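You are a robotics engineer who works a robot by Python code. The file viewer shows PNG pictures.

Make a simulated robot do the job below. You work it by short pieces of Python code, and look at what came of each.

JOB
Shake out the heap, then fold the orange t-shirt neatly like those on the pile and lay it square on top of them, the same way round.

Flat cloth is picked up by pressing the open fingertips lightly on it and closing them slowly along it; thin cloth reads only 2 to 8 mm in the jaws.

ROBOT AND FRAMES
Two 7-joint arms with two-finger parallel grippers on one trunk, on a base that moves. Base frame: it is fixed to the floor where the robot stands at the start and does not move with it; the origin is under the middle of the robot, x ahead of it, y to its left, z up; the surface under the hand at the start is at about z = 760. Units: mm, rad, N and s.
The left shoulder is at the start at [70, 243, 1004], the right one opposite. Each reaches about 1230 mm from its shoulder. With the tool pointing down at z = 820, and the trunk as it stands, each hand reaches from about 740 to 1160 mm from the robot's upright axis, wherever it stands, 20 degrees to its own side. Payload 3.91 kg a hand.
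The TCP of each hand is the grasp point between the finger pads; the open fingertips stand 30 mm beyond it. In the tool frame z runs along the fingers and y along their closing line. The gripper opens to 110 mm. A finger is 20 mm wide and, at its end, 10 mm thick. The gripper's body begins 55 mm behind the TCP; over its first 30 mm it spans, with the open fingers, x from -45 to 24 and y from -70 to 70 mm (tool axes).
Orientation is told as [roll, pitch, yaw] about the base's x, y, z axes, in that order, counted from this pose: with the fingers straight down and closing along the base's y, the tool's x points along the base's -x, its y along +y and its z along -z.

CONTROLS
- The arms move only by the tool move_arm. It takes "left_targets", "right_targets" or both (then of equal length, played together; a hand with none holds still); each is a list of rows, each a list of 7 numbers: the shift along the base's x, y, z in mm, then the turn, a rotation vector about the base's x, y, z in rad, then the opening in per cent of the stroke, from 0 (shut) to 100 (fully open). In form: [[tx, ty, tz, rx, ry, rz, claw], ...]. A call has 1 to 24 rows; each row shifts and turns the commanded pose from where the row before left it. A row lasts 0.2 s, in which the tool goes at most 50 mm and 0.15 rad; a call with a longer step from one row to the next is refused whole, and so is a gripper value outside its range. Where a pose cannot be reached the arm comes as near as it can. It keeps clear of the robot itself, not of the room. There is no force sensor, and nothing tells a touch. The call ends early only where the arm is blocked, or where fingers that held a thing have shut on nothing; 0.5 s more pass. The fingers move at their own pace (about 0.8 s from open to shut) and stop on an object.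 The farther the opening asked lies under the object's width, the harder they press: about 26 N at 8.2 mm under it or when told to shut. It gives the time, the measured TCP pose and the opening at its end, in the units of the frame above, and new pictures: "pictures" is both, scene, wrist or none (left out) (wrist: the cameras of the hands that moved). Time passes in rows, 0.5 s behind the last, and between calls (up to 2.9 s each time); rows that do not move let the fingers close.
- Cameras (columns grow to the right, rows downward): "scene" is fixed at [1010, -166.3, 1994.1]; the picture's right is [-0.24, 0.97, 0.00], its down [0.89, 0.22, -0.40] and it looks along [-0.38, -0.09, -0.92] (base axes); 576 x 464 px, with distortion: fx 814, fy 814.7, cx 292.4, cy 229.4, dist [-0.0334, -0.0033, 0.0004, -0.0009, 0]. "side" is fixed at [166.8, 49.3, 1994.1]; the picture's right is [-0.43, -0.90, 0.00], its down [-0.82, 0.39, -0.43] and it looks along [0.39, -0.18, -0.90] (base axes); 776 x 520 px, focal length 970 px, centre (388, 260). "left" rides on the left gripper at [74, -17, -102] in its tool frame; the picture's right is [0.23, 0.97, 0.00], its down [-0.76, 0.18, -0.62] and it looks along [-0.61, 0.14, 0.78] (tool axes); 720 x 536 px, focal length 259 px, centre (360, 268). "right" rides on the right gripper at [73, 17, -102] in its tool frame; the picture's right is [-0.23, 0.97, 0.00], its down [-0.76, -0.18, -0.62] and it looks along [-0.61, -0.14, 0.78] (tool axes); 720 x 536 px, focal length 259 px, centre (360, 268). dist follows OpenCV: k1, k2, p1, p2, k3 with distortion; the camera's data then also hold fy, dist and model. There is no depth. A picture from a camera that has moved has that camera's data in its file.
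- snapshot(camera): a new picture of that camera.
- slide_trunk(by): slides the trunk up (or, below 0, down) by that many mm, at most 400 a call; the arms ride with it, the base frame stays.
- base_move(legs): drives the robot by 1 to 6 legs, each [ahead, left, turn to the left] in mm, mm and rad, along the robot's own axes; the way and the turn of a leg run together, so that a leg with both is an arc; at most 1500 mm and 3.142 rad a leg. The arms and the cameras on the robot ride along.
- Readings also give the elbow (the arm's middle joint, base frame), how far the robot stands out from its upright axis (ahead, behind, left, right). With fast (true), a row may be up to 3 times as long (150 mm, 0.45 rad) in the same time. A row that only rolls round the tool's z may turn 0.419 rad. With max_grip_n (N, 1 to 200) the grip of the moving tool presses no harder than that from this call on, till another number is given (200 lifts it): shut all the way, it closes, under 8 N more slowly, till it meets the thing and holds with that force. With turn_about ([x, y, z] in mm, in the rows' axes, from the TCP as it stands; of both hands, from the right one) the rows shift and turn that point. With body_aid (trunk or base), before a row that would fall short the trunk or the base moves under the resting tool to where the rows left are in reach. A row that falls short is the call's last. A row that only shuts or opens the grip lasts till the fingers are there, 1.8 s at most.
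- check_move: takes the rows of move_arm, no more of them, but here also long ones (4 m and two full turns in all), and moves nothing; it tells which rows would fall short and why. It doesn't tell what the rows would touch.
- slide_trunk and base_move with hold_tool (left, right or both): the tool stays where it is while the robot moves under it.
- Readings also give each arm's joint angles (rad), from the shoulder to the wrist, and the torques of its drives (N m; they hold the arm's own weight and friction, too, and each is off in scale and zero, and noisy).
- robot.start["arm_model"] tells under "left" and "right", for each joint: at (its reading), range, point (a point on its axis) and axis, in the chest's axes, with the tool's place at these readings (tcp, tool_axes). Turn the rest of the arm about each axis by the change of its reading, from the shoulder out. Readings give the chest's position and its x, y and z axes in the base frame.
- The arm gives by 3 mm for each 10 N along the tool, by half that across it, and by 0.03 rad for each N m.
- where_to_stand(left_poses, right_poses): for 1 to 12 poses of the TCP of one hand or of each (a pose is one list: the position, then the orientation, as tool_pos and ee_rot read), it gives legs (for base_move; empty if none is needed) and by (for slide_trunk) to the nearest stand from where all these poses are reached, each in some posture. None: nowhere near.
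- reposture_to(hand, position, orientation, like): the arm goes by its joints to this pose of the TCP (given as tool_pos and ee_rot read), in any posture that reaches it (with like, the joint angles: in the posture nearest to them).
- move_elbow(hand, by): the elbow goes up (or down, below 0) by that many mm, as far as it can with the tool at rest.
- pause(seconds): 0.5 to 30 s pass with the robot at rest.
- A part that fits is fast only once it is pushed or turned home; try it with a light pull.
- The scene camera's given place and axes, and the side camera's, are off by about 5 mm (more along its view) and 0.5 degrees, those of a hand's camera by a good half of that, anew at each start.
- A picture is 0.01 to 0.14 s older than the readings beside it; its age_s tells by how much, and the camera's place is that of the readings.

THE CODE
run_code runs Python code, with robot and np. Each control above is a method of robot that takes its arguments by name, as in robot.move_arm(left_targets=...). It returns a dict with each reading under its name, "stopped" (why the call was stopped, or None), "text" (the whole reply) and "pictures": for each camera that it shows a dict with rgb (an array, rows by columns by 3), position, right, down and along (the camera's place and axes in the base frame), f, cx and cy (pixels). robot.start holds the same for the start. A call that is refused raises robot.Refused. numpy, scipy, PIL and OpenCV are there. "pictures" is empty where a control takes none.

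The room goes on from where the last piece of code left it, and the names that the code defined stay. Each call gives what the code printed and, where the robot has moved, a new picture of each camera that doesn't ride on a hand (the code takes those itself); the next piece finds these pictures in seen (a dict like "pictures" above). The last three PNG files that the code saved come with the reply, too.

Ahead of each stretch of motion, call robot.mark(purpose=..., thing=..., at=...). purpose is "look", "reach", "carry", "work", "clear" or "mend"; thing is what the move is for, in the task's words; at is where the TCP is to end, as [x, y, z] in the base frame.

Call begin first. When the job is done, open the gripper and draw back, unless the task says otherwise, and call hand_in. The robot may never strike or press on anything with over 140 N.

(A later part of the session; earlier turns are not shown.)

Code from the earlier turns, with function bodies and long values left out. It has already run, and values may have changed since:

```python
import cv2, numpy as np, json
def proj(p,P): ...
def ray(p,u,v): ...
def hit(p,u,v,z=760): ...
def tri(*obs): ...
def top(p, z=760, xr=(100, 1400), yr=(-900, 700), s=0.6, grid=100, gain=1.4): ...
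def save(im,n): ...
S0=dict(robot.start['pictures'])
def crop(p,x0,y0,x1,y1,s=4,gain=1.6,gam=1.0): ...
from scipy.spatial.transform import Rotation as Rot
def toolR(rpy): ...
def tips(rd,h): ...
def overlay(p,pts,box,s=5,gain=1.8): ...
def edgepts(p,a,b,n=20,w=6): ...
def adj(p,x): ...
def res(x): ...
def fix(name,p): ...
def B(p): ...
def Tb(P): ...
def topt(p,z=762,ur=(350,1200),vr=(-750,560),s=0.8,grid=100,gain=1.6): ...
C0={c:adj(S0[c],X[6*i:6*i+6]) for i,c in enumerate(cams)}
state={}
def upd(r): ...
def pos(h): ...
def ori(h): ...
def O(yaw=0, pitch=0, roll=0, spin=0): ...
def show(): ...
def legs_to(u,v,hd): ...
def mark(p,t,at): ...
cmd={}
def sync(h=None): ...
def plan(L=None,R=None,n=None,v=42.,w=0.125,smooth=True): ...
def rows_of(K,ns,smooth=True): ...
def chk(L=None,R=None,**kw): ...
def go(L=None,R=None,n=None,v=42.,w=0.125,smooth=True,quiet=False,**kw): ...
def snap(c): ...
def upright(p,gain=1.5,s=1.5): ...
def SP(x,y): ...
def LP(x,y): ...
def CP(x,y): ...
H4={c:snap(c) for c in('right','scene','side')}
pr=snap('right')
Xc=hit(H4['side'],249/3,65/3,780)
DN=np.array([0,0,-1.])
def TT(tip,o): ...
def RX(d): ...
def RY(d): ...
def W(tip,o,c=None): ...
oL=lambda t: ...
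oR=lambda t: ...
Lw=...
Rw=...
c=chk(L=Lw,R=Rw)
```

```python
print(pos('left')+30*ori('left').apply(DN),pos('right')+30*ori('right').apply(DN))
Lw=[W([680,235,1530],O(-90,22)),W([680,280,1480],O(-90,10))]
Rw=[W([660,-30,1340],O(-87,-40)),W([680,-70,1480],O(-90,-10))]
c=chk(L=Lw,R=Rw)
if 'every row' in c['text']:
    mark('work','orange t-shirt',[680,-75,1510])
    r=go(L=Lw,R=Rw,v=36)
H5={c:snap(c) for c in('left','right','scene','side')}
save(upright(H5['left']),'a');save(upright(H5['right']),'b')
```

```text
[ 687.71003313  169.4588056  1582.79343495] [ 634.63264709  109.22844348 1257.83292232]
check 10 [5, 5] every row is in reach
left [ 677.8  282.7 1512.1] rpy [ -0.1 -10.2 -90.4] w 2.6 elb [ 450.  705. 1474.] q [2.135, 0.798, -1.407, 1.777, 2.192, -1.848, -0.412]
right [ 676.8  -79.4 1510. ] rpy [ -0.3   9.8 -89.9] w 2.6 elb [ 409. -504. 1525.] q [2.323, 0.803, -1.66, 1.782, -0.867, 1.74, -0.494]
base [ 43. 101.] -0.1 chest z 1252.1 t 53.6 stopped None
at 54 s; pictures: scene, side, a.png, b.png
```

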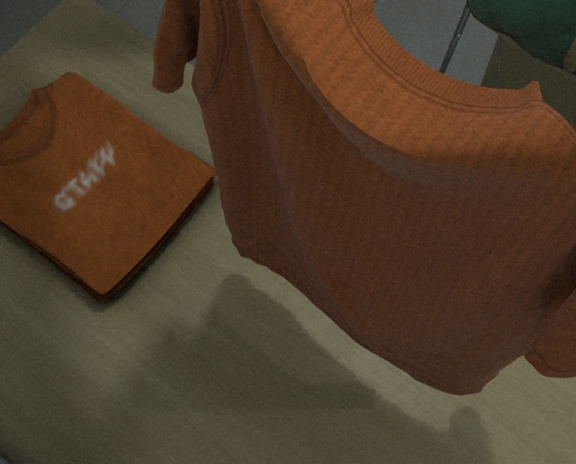

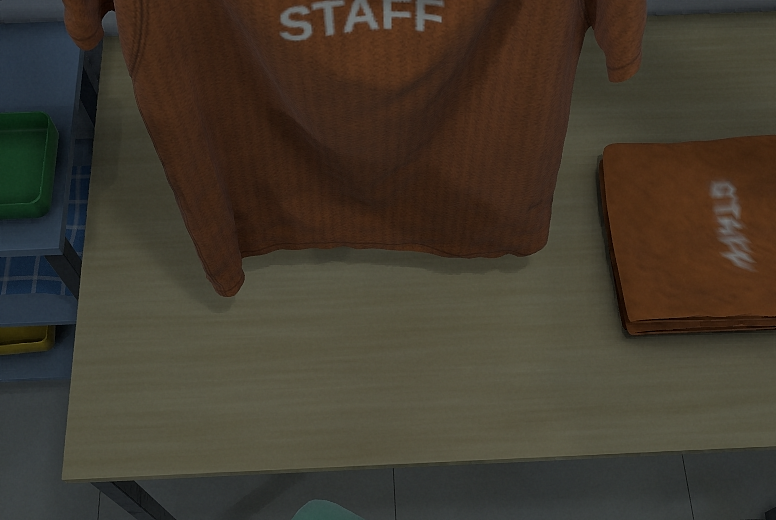

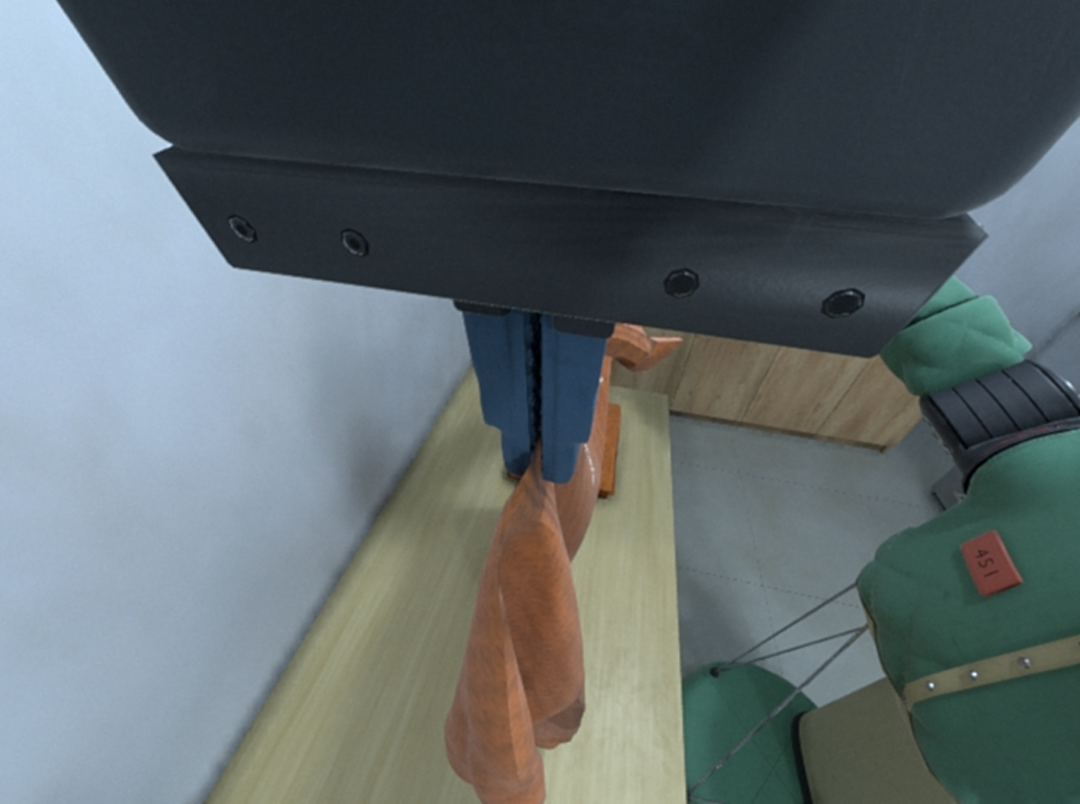

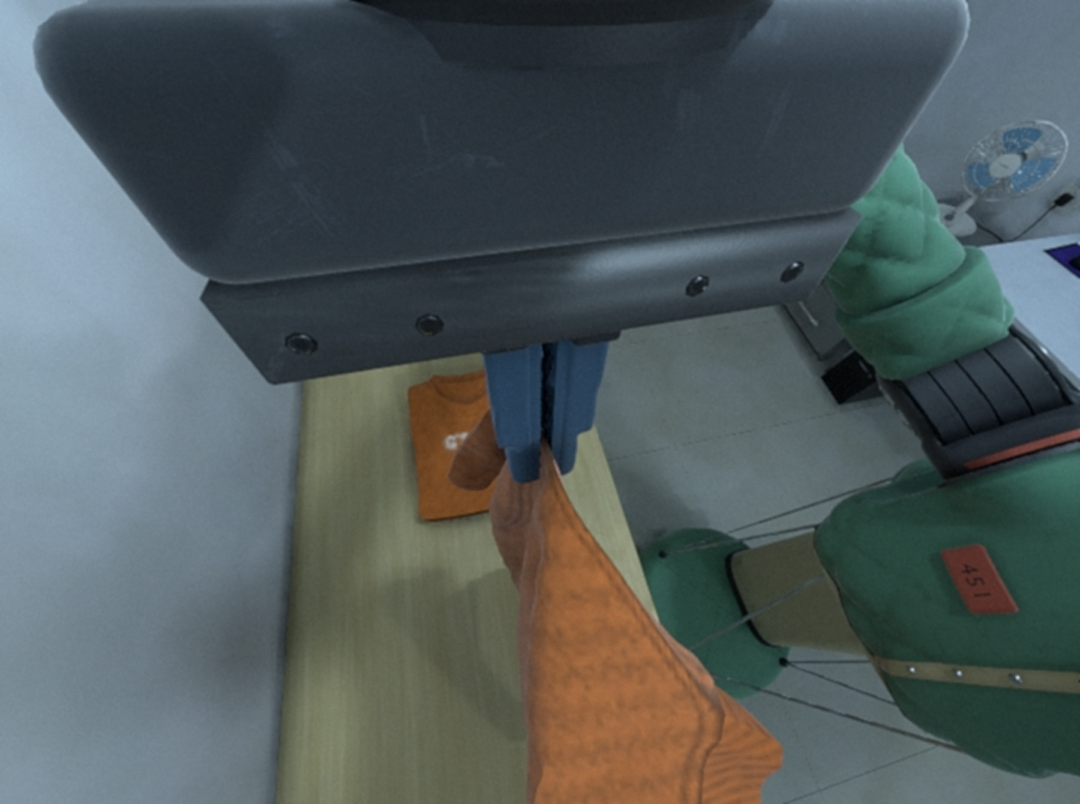

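```python
mark('work','orange t-shirt',[680,-90,1510])
def both(dv,dz): return [*map(float,B([0,dv,dz])),0,0,0,0]
seq=[(8,45),(7,45),(0,0),(0,-110),(0,0),(0,110),(0,0),(0,-110),(0,0),(0,20)]
r=upd(robot.move_arm(left_targets=[both(a,b) for a,b in seq],right_targets=[both(-a,b) for a,b in seq],fast=True))
cmd['left'][0]+=[0,15,0];cmd['right'][0]+=[0,-15,0]
print(r['stopped']);show()
```

```text
None
left [ 674.8  297.4 1513.5] rpy [ -0.1 -10.2 -90.4] w 2.6 elb [ 420.  717. 1499.] q [2.241, 0.827, -1.548, 1.782, 2.236, -1.796, -0.476]
right [ 674.3  -93.7 1512. ] rpy [ -0.2   9.9 -89.9] w 2.6 elb [ 404. -513. 1520.] q [2.32, 0.826, -1.655, 1.785, -0.873, 1.754, -0.506]
base [ 43. 101.] -0.1 chest z 1253.6 t 57.8 stopped None
at 58 s; pictures: scene, side
```

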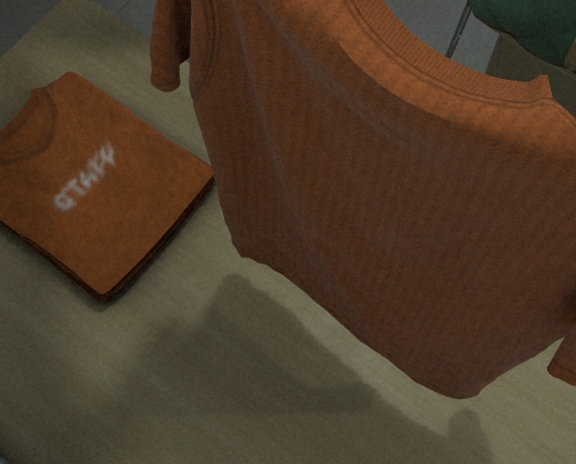

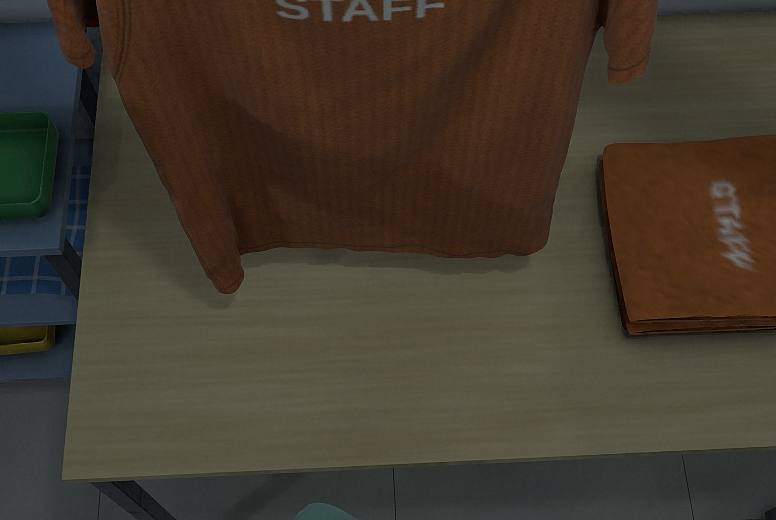

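```python
H6={c:snap(c) for c in('left','right','scene','side')}
save(crop(H6['scene'],140,0,576,410,2.4,2.6),'a');save(crop(H6['side'],40,0,680,310,2,3.0),'b');save(upright(H6['right']),'c')
for n,a,b in [('hemR',(541,251),(240,255)),('armpitR',(597,30),(196,100)),('cuffR',(622,82),(166,90))]:
    Xc,e=tri((H6['side'],*a),(H6['scene'],*b));print(n,Tb(Xc).round(),np.round(e,1))
for z in (830,850,870):
    print(z,[Tb(hit(H6['side'],*q,z))[:2].round() for q in((228,294),(242,253),(300,248),(400,251),(480,257),(541,251))])
    print(z,[Tb(hit(H6['scene'],*q,z))[:2].round() for q in((463,398),(420,384),(360,340),(290,287),(240,255))])
```

```text
hemR [ 681. -106.  833.] [16.2 16.2]
armpitR [ 694. -107. 1278.] [3.6 3.6]
cuffR [ 681. -154. 1222.] [10.1 10.1]
830 [array([643., 292.]), array([702., 275.]), array([705., 198.]), array([695.,  65.]), array([681., -41.]), array([ 686., -123.])]
830 [array([660., 301.]), array([680., 241.]), array([679., 134.]), array([674.,   2.]), array([679., -90.])]
850 [array([634., 289.]), array([692., 272.]), array([696., 196.]), array([685.,  66.]), array([672., -38.]), array([ 676., -119.])]
850 [array([666., 300.]), array([686., 241.]), array([684., 136.]), array([680.,   6.]), array([684., -84.])]
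870 [array([626., 286.]), array([682., 269.]), array([686., 195.]), array([675.,  66.]), array([662., -36.]), array([ 667., -115.])]
870 [array([672., 299.]), array([691., 241.]), array([689., 138.]), array([685.,  11.]), array([690., -79.])]
at 61 s; pictures: a.png, b.png, c.png
```

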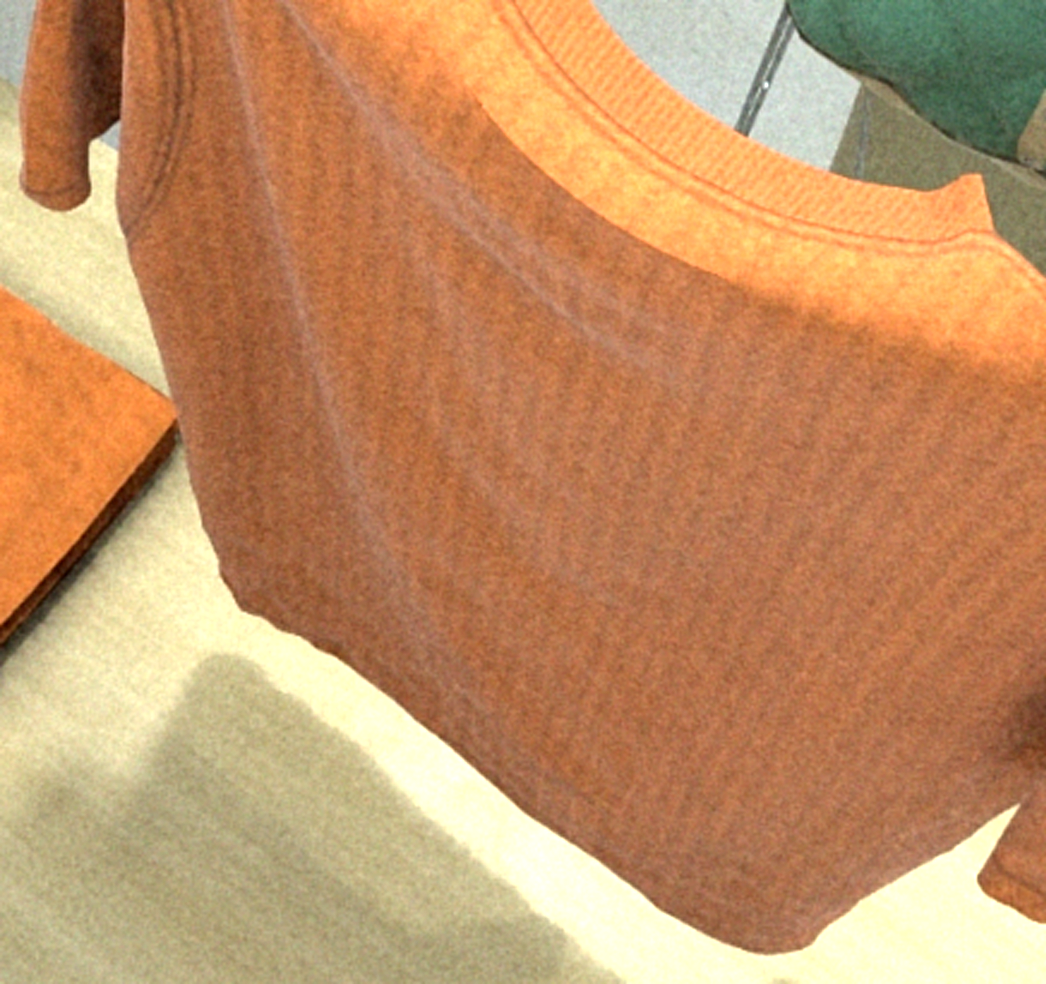

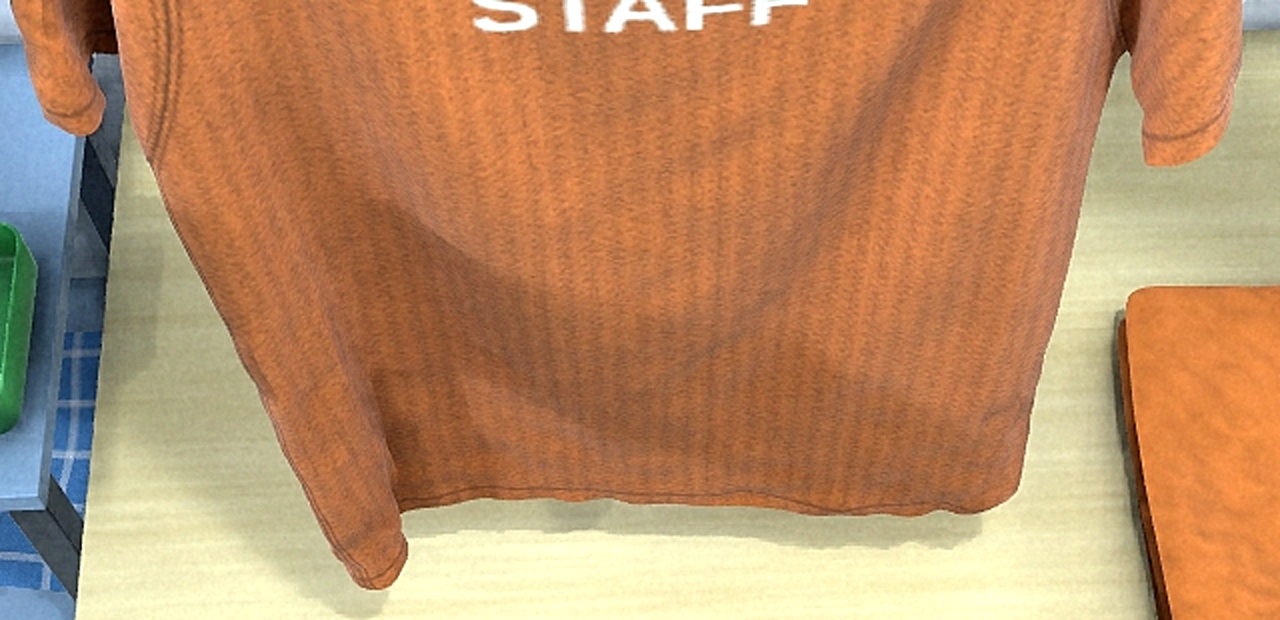

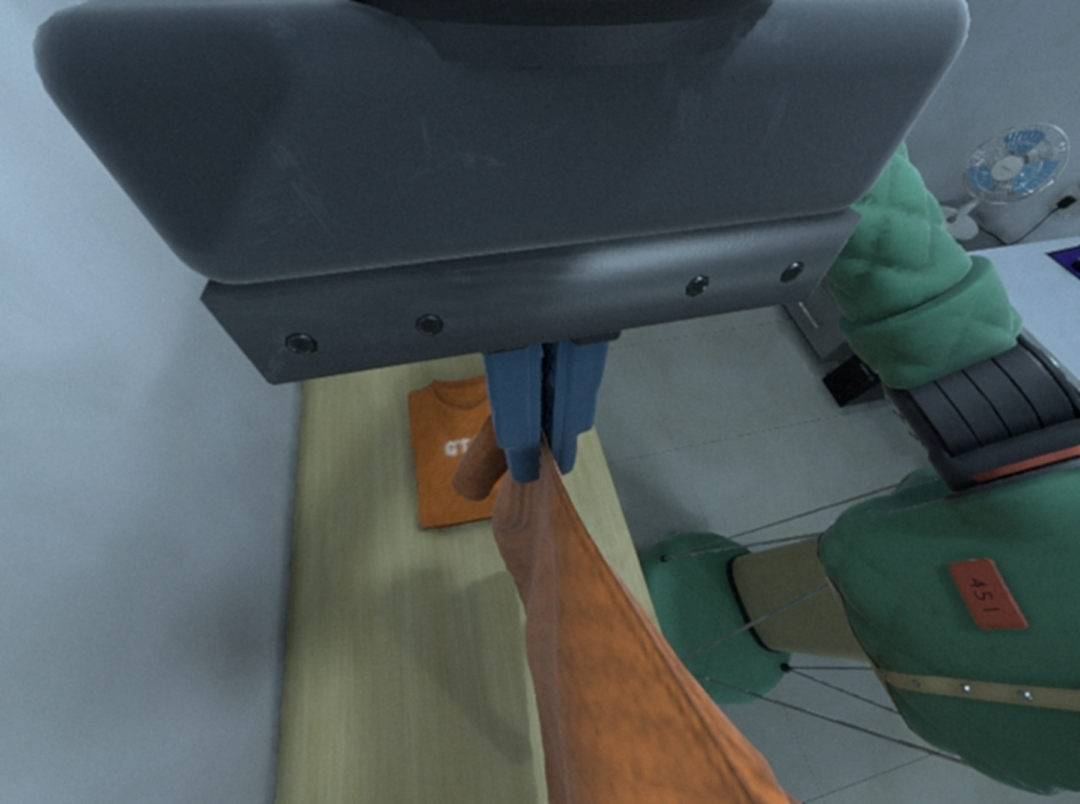

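```python
uc=765;hw=196
def pairW(c,ang,z,yawL,tiltL,roll,tiltR=-8):
    d=np.array([np.cos(np.radians(ang)),np.sin(np.radians(ang))]);c=np.array(c,float)
    return W([*(c+hw*d),z],RX(roll)*O(yawL,tiltL)), W([*(c-hw*d),z],RX(roll)*O(ang-180,tiltR))
turn=[pairW((705,60),62,1478,-118,6,-6),pairW((740,-20),30,1470,-148,0,-14),pairW((uc,-110),5,1455,-170,-6,-22),pairW((uc,-155),0,1440,-175,-8,-25)]
lay=[pairW((uc,v),0,760+h,yl,tl,ro) for v,h,yl,tl,ro in[(-152,640,-175,-8,-25),(-105,600,-175,-7,-24),(8,520,-174,-5,-22),(138,400,-172,-2,-18),(256,280,-168,0,-14),(363,160,-164,0,-9),(440,70,-160,0,-4),(478,16,-158,0,0)]]
al=turn+lay
c=chk(L=[a for a,b in al],R=[b for a,b in al],n=[2]*12)
```

```text
check 24 [2, 2, 2, 2, 2, 2, 2, 2, 2, 2, 2, 2] every row is in reach
at 61 s; pictures: scene, side
```

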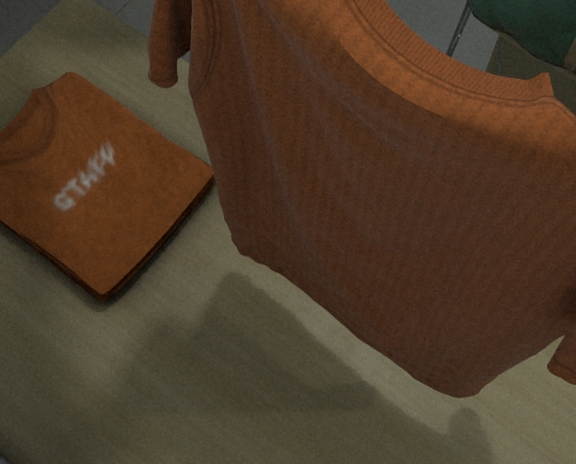

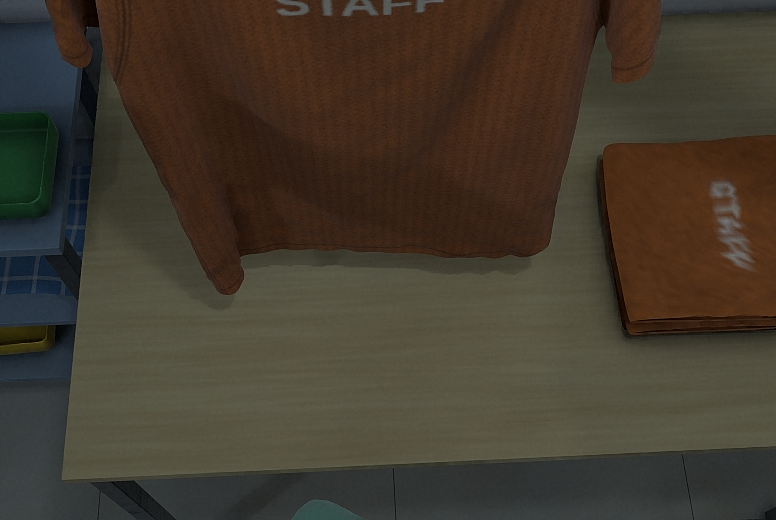

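```python
mark('carry','orange t-shirt',turn[-1][0][0])
r=go(L=[a for a,b in turn],R=[b for a,b in turn],n=[6,6,6,5])
```

```text
left [ 954.5 -144.7 1469.1] rpy [  25.1    5.  -172.2] w 2.6 elb [ 608.  290. 1464.] q [1.96, -0.033, -1.407, 0.833, 1.902, -1.503, -2.073]
right [ 561.9 -147.2 1467.5] rpy [  25.1    7.2 -176.6] w 2.6 elb [ 292. -507. 1611.] q [2.716, 0.803, -2.025, 2.129, -1.051, 1.908, 1.058]
base [ 43. 101.] -0.1 chest z 1253.2 t 66.7 stopped None
at 67 s; pictures: scene, side
```

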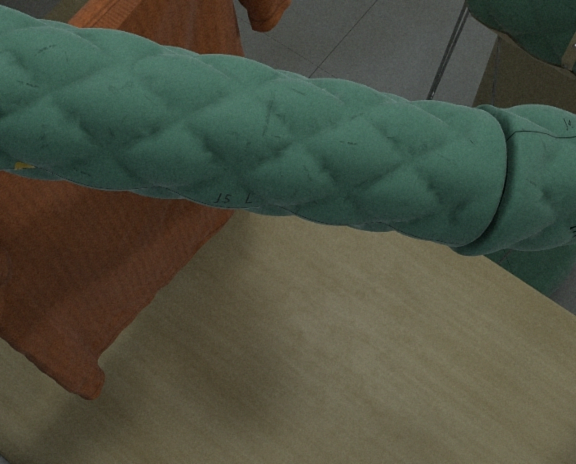

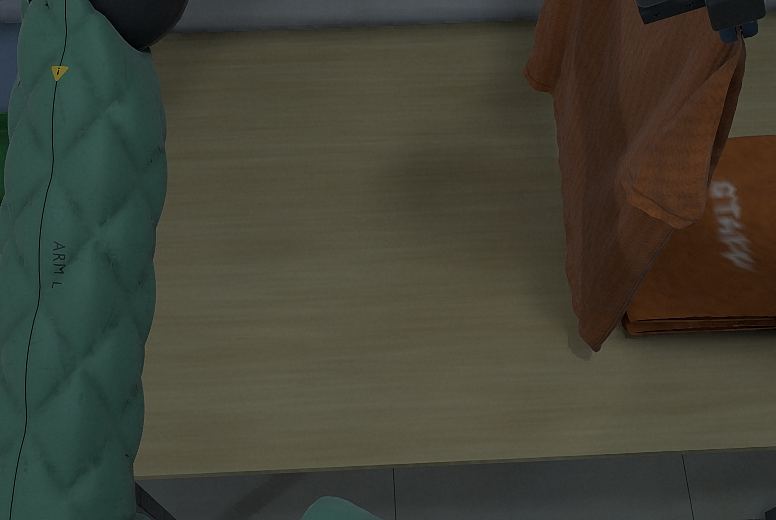

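```python
print(Tb(hit(snap('side'),597,350,807)).round(),Tb(hit(snap('scene'),97,398,800)).round())
mark('work','orange t-shirt',lay[-1][0][0])
r=go(L=[a for a,b in lay],R=[b for a,b in lay],n=[2,2,4,4,4,4,2+0,2])
H7={c:snap(c) for c in('left','right','scene','side')}
save(topt(H7['side'],765,(380,1160),(-300,560),1.2,50),'a');save(upright(H7['left']),'b');save(upright(H7['right']),'c')
```

```text
[ 552. -184.  807.] [ 973. -128.  800.]
Traceback (most recent call last):
  File "code33", line 4, in <module>
    r=go(L=[a for a,b in lay],R=[b for a,b in lay],n=[2,2,4,4,4,4,2+0,2])
  File "code9", line 42, in go
    r=upd(robot.move_arm(**{h+'_targets':x[a:b] for h,x in rows.items()},**kw))
          ~~~~~~~~~~~~~~^^^^^^^^^^^^^^^^^^^^^^^^^^^^^^^^^^^^^^^^^^^^^^^^^^^^^^
Refused: row 21 steps farther than a row can; nothing moved
at 69 s; pictures: scene, side
```

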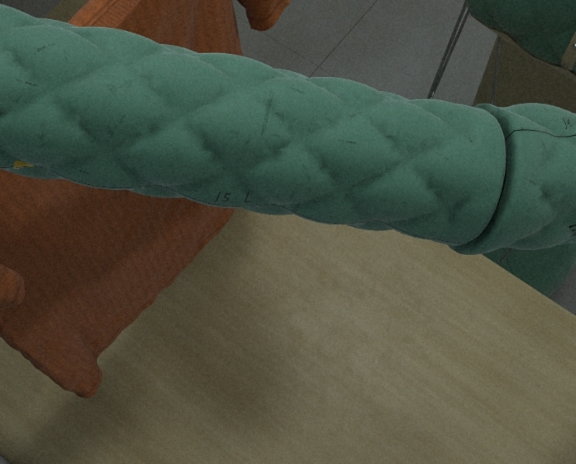

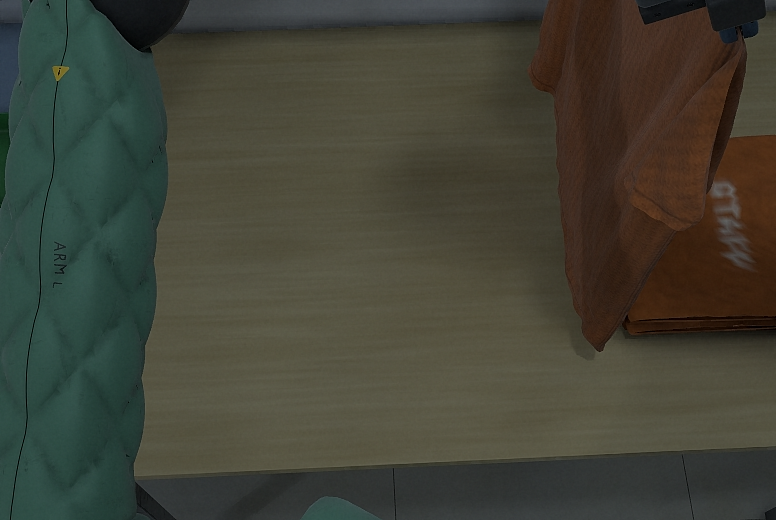

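```python
mark('work','orange t-shirt',lay[-1][0][0])
r=go(L=[a for a,b in lay],R=[b for a,b in lay],n=[1,2,3,4,4,4,3,3])
H7={c:snap(c) for c in('left','right','scene','side')}
save(topt(H7['side'],765,(380,1160),(-300,560),1.2,50),'a');save(upright(H7['left']),'b');save(upright(H7['right']),'c')
```

```text
left [959.3 476.3 807.5] rpy [  -0.2    0.  -157.9] w 2.6 elb [ 528.  683. 1179.] q [1.412, 0.742, -1.789, 1.274, 1.539, -1.223, -2.204]
right [562.3 474.  805.4] rpy [  0.    8.  179.9] w 2.6 elb [ 626.   28. 1215.] q [1.527, -0.255, -2.021, 1.6, -1.787, 1.178, 1.943]
base [ 43. 101.] -0.1 chest z 1252.8 t 75.2 stopped None
at 76 s; pictures: scene, side, a.png, b.png, c.png
```

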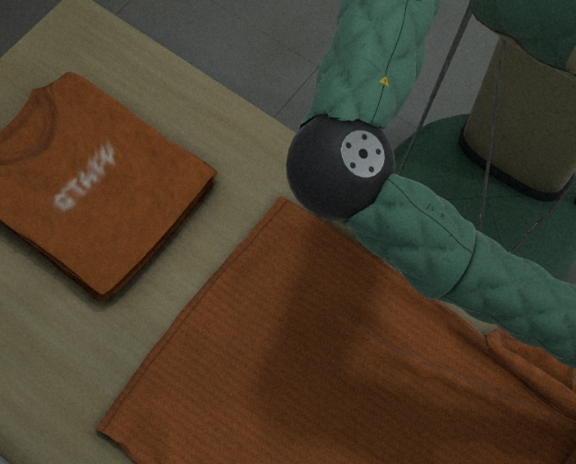

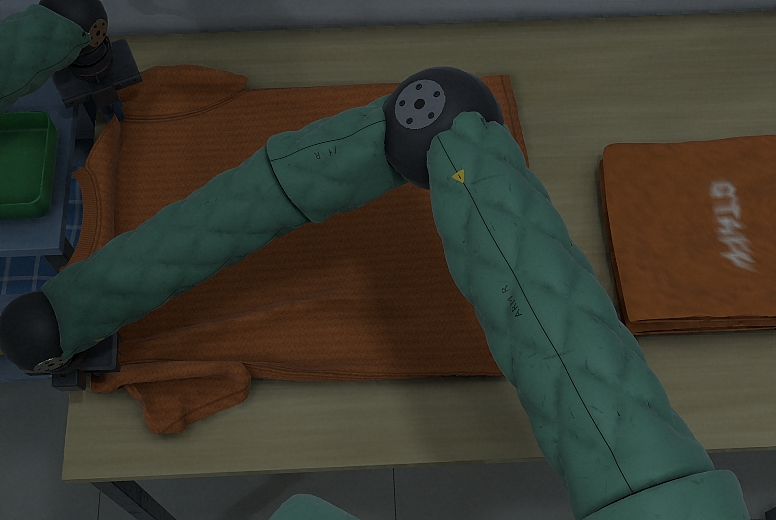

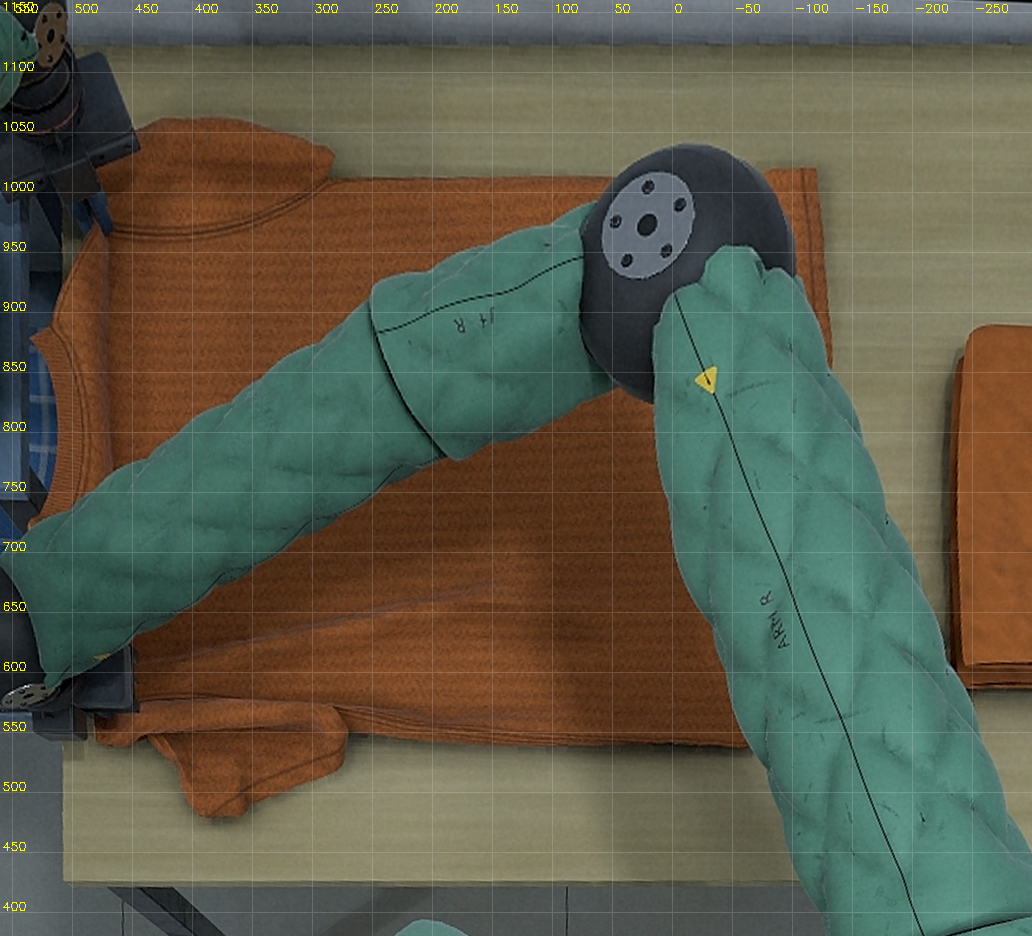

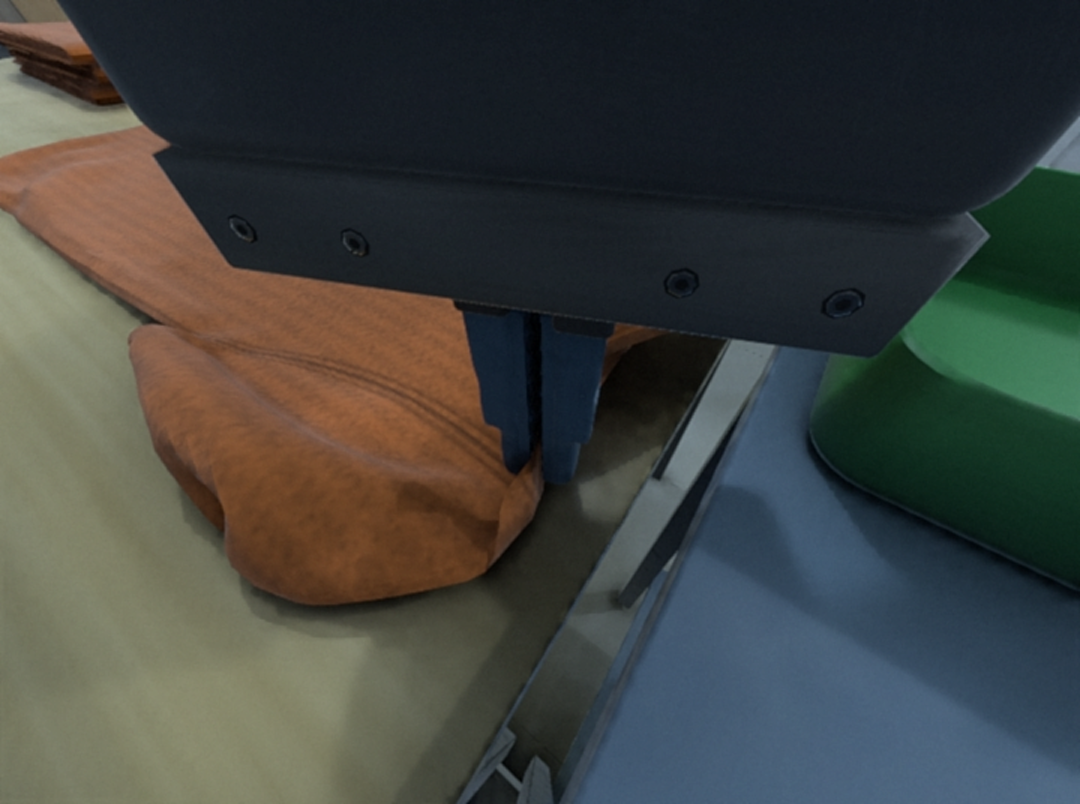

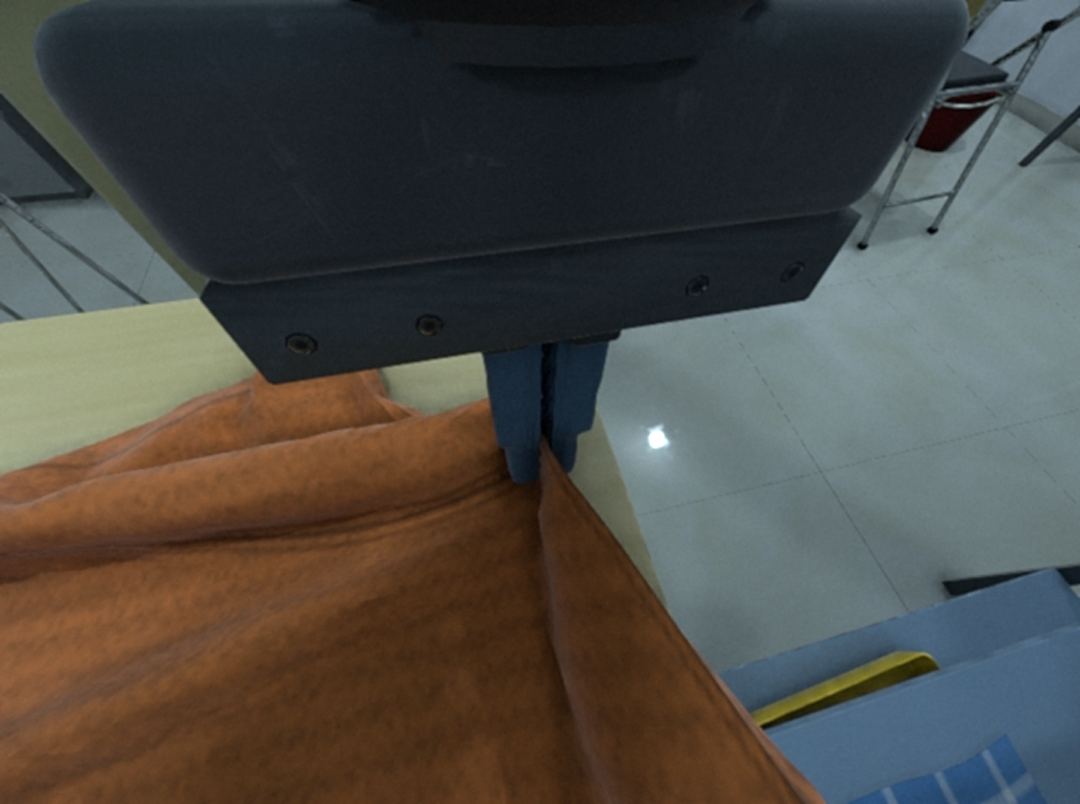

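```python
mark('clear','orange t-shirt',[960,480,860])
r=go(L=[(None,None,24),(cmd['left'][0]+[0,3,55],None,30)],R=[(None,None,24),(cmd['right'][0]+[0,3,55],None,30)],n=[2,2],quiet=True,smooth=False)
Lw=[([975,440,900],O(-130),45),([1000,385,930],O(-90),55)]
Rw=[([720,230,930],O(-140),45),([1000,-100,900],O(-90),55)]
c=chk(L=Lw,R=Rw)
if 'every row' in c['text']:
    mark('reach','orange t-shirt',[1000,385,930])
    r=go(L=Lw,R=Rw)
H8={c:snap(c) for c in('left','right','scene','side')}
save(topt(H8['side'],765,(380,1160),(-300,560),1.2,50),'a');save(upright(H8['left']),'b');save(upright(H8['right']),'c')
```

```text
check 19 [8, 11] every row is in reach
left [998.3 382.5 932.1] rpy [ -0.1  -0.1 -89.9] w 60.6 elb [ 566.  639. 1230.] q [1.532, 0.644, -1.742, 1.271, 1.595, -1.367, -0.941]
right [ 997.2 -104.3  900.7] rpy [ -0.2  -0.2 -90.1] w 60.6 elb [ 597. -382. 1257.] q [1.602, 0.525, -1.937, 1.255, -1.438, 1.243, -0.866]
base [ 43. 101.] -0.1 chest z 1253.5 t 92.8 stopped None
at 93 s; pictures: scene, side, a.png, b.png, c.png
```

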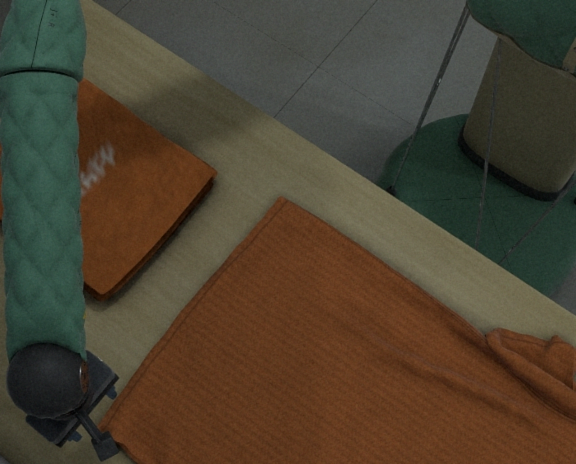

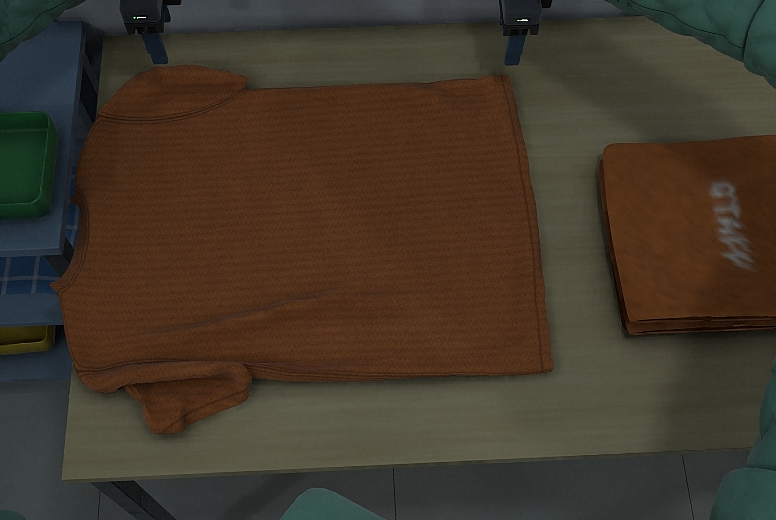

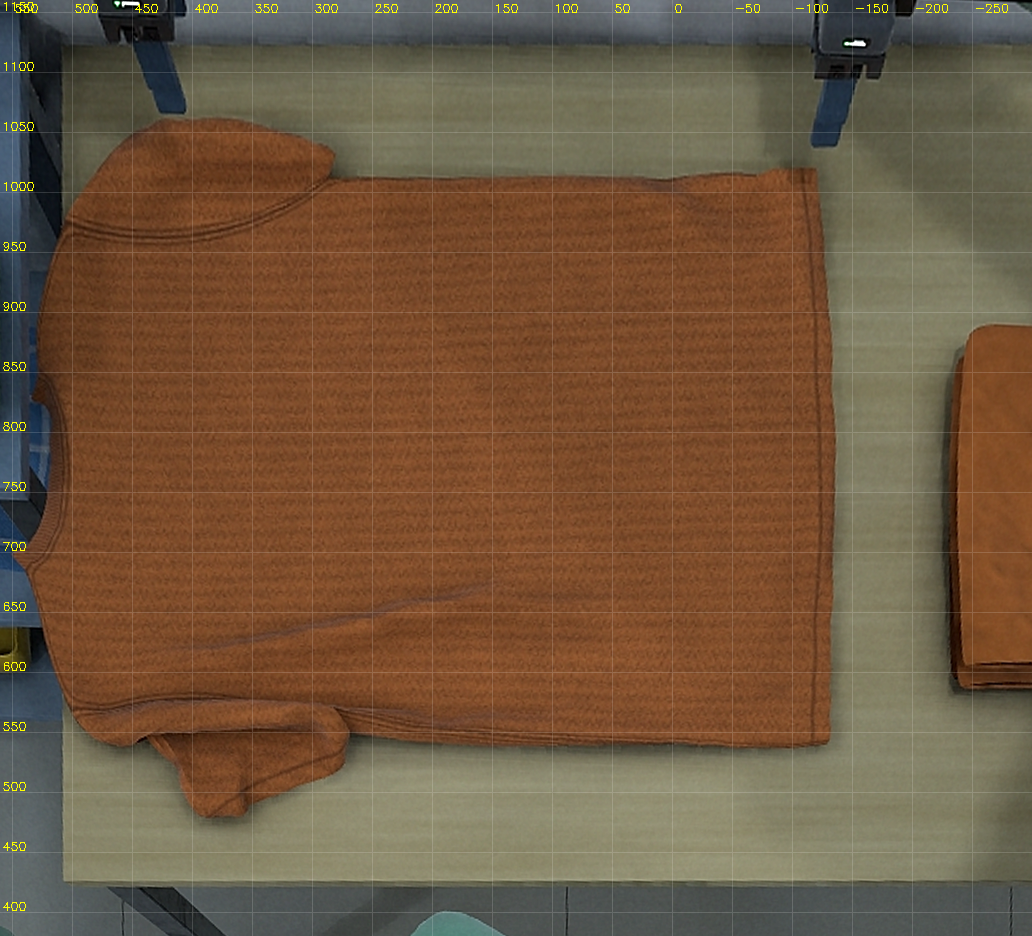

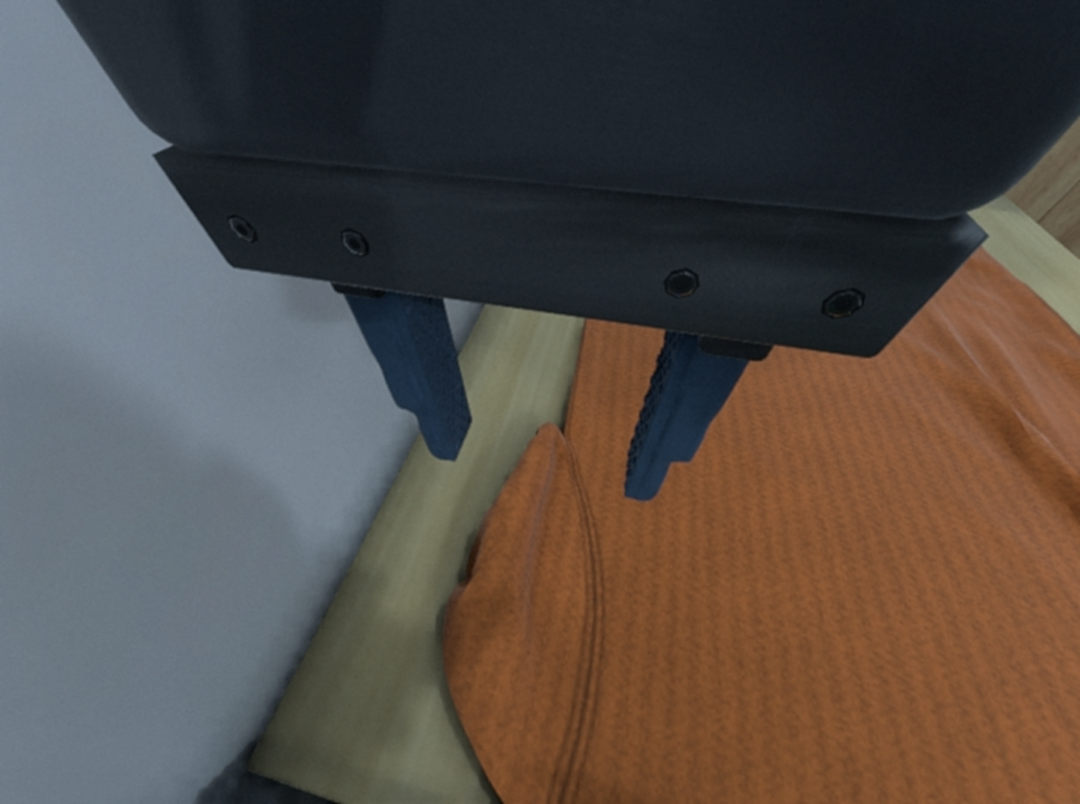

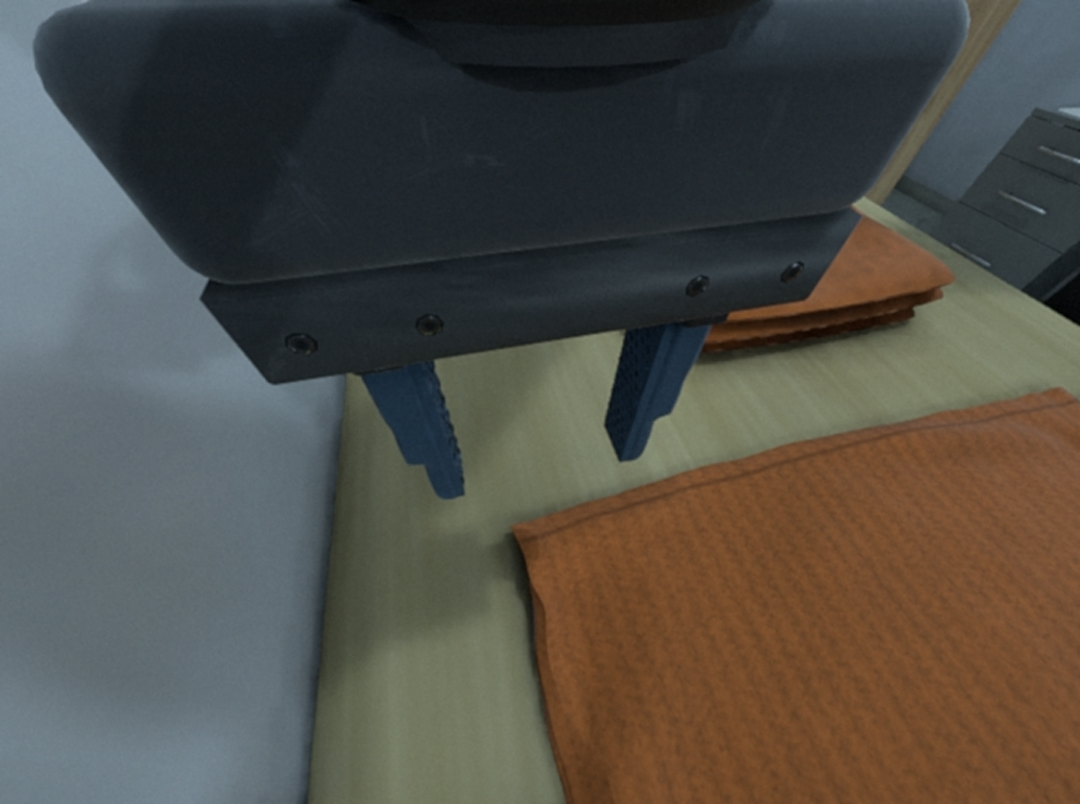

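```python
a=topt(H8['left'],768,(880,1140),(230,560),2,50);b=topt(H8['side'],768,(880,1140),(230,560),2,50)
save(np.hstack([a,b]),'a')
a=topt(H8['right'],764,(880,1140),(-200,130),2,50);b=topt(H8['side'],764,(880,1140),(-200,130),2,50)
save(np.hstack([a,b]),'b')
a=topt(H8['scene'],765,(420,1130),(-250,470),1.4,50);save(a,'c')
```

```text
at 93 s; pictures: a.png, b.png, c.png
```

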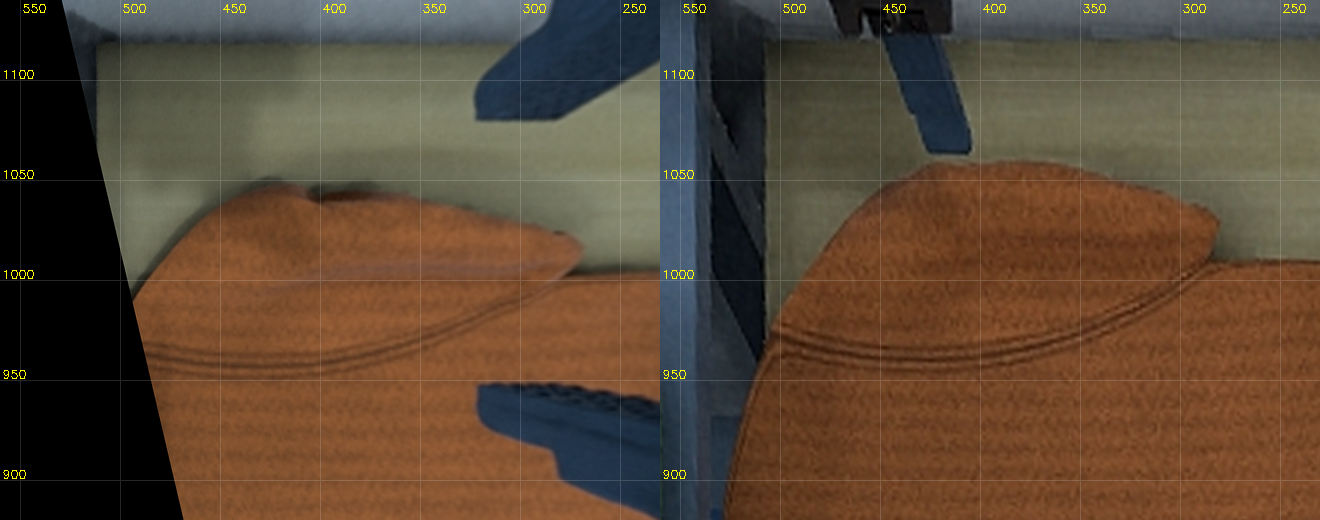

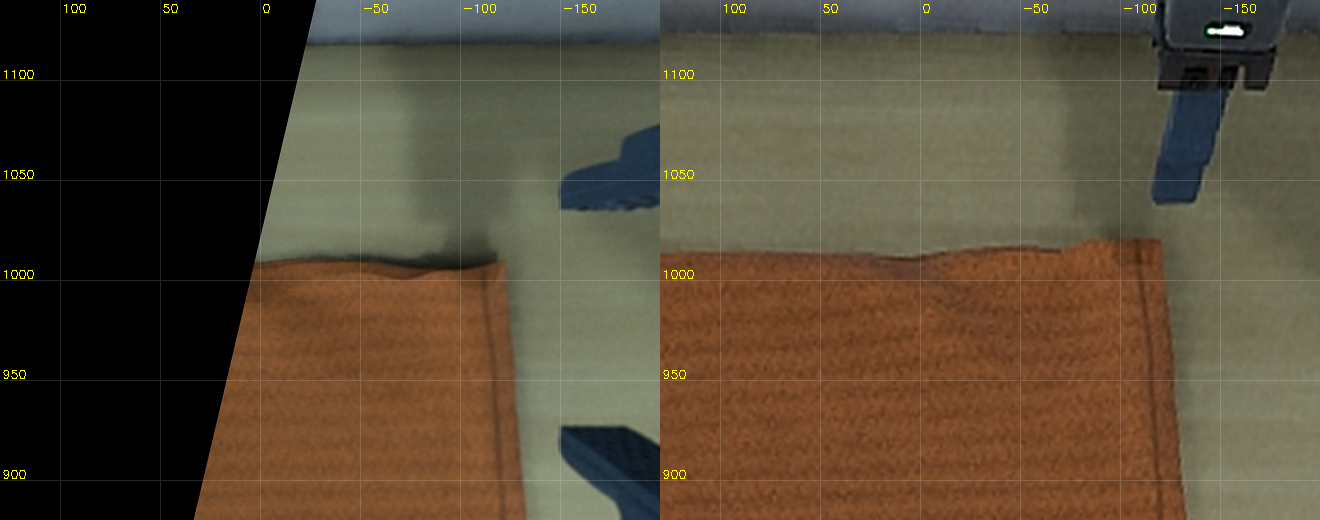

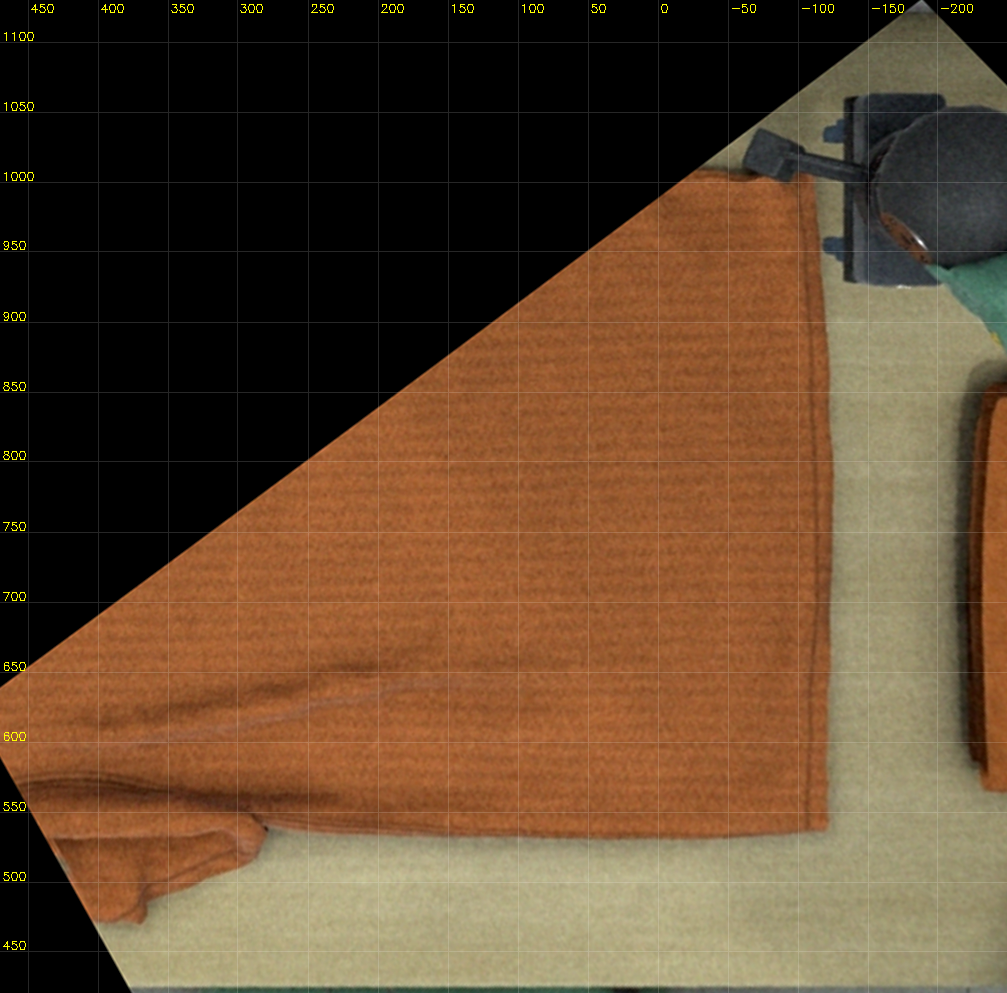

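```python
mark('reach','orange t-shirt',[1036,420,790])
offL=pos('left')-cmd['left'][0];offR=pos('right')-cmd['right'][0];print(offL,offR)
Lw=[([1038,420,835],None,40),([1038,422,790],None,40)]
Rw=[([1003,-95,835],None,38),([1003,-94,789],None,38)]
r=go(L=Lw,R=Rw,n=[3,3])
print(state['left_joint torques'],state['right_joint torques'])
save(upright(snap('left')),'a');save(upright(snap('right')),'b')
```

```text
[-1.68483169 -2.52204675  2.1       ] [-2.75503344 -4.33986141  0.7       ]
left [1035.6  419.6  793.2] rpy [ -0.3  -0.2 -89.9] w 43.4 elb [ 584.  593. 1155.] q [1.379, 0.545, -1.754, 0.984, 1.588, -1.236, -1.115]
right [1000.4  -99.2  792.1] rpy [  0.    0.1 -90.1] w 41.3 elb [ 607. -354. 1193.] q [1.477, 0.468, -1.95, 1.141, -1.473, 1.141, -0.899]
base [ 43. 101.] -0.1 chest z 1253.2 t 94.5 stopped None
[63.65, -3.12, 14.36, -6.32, 0.77, 0.73, -0.15] [47.19, -1.34, 12.67, 1.57, -0.19, 0.33, 0.18]
at 95 s; pictures: scene, side, a.png, b.png
```

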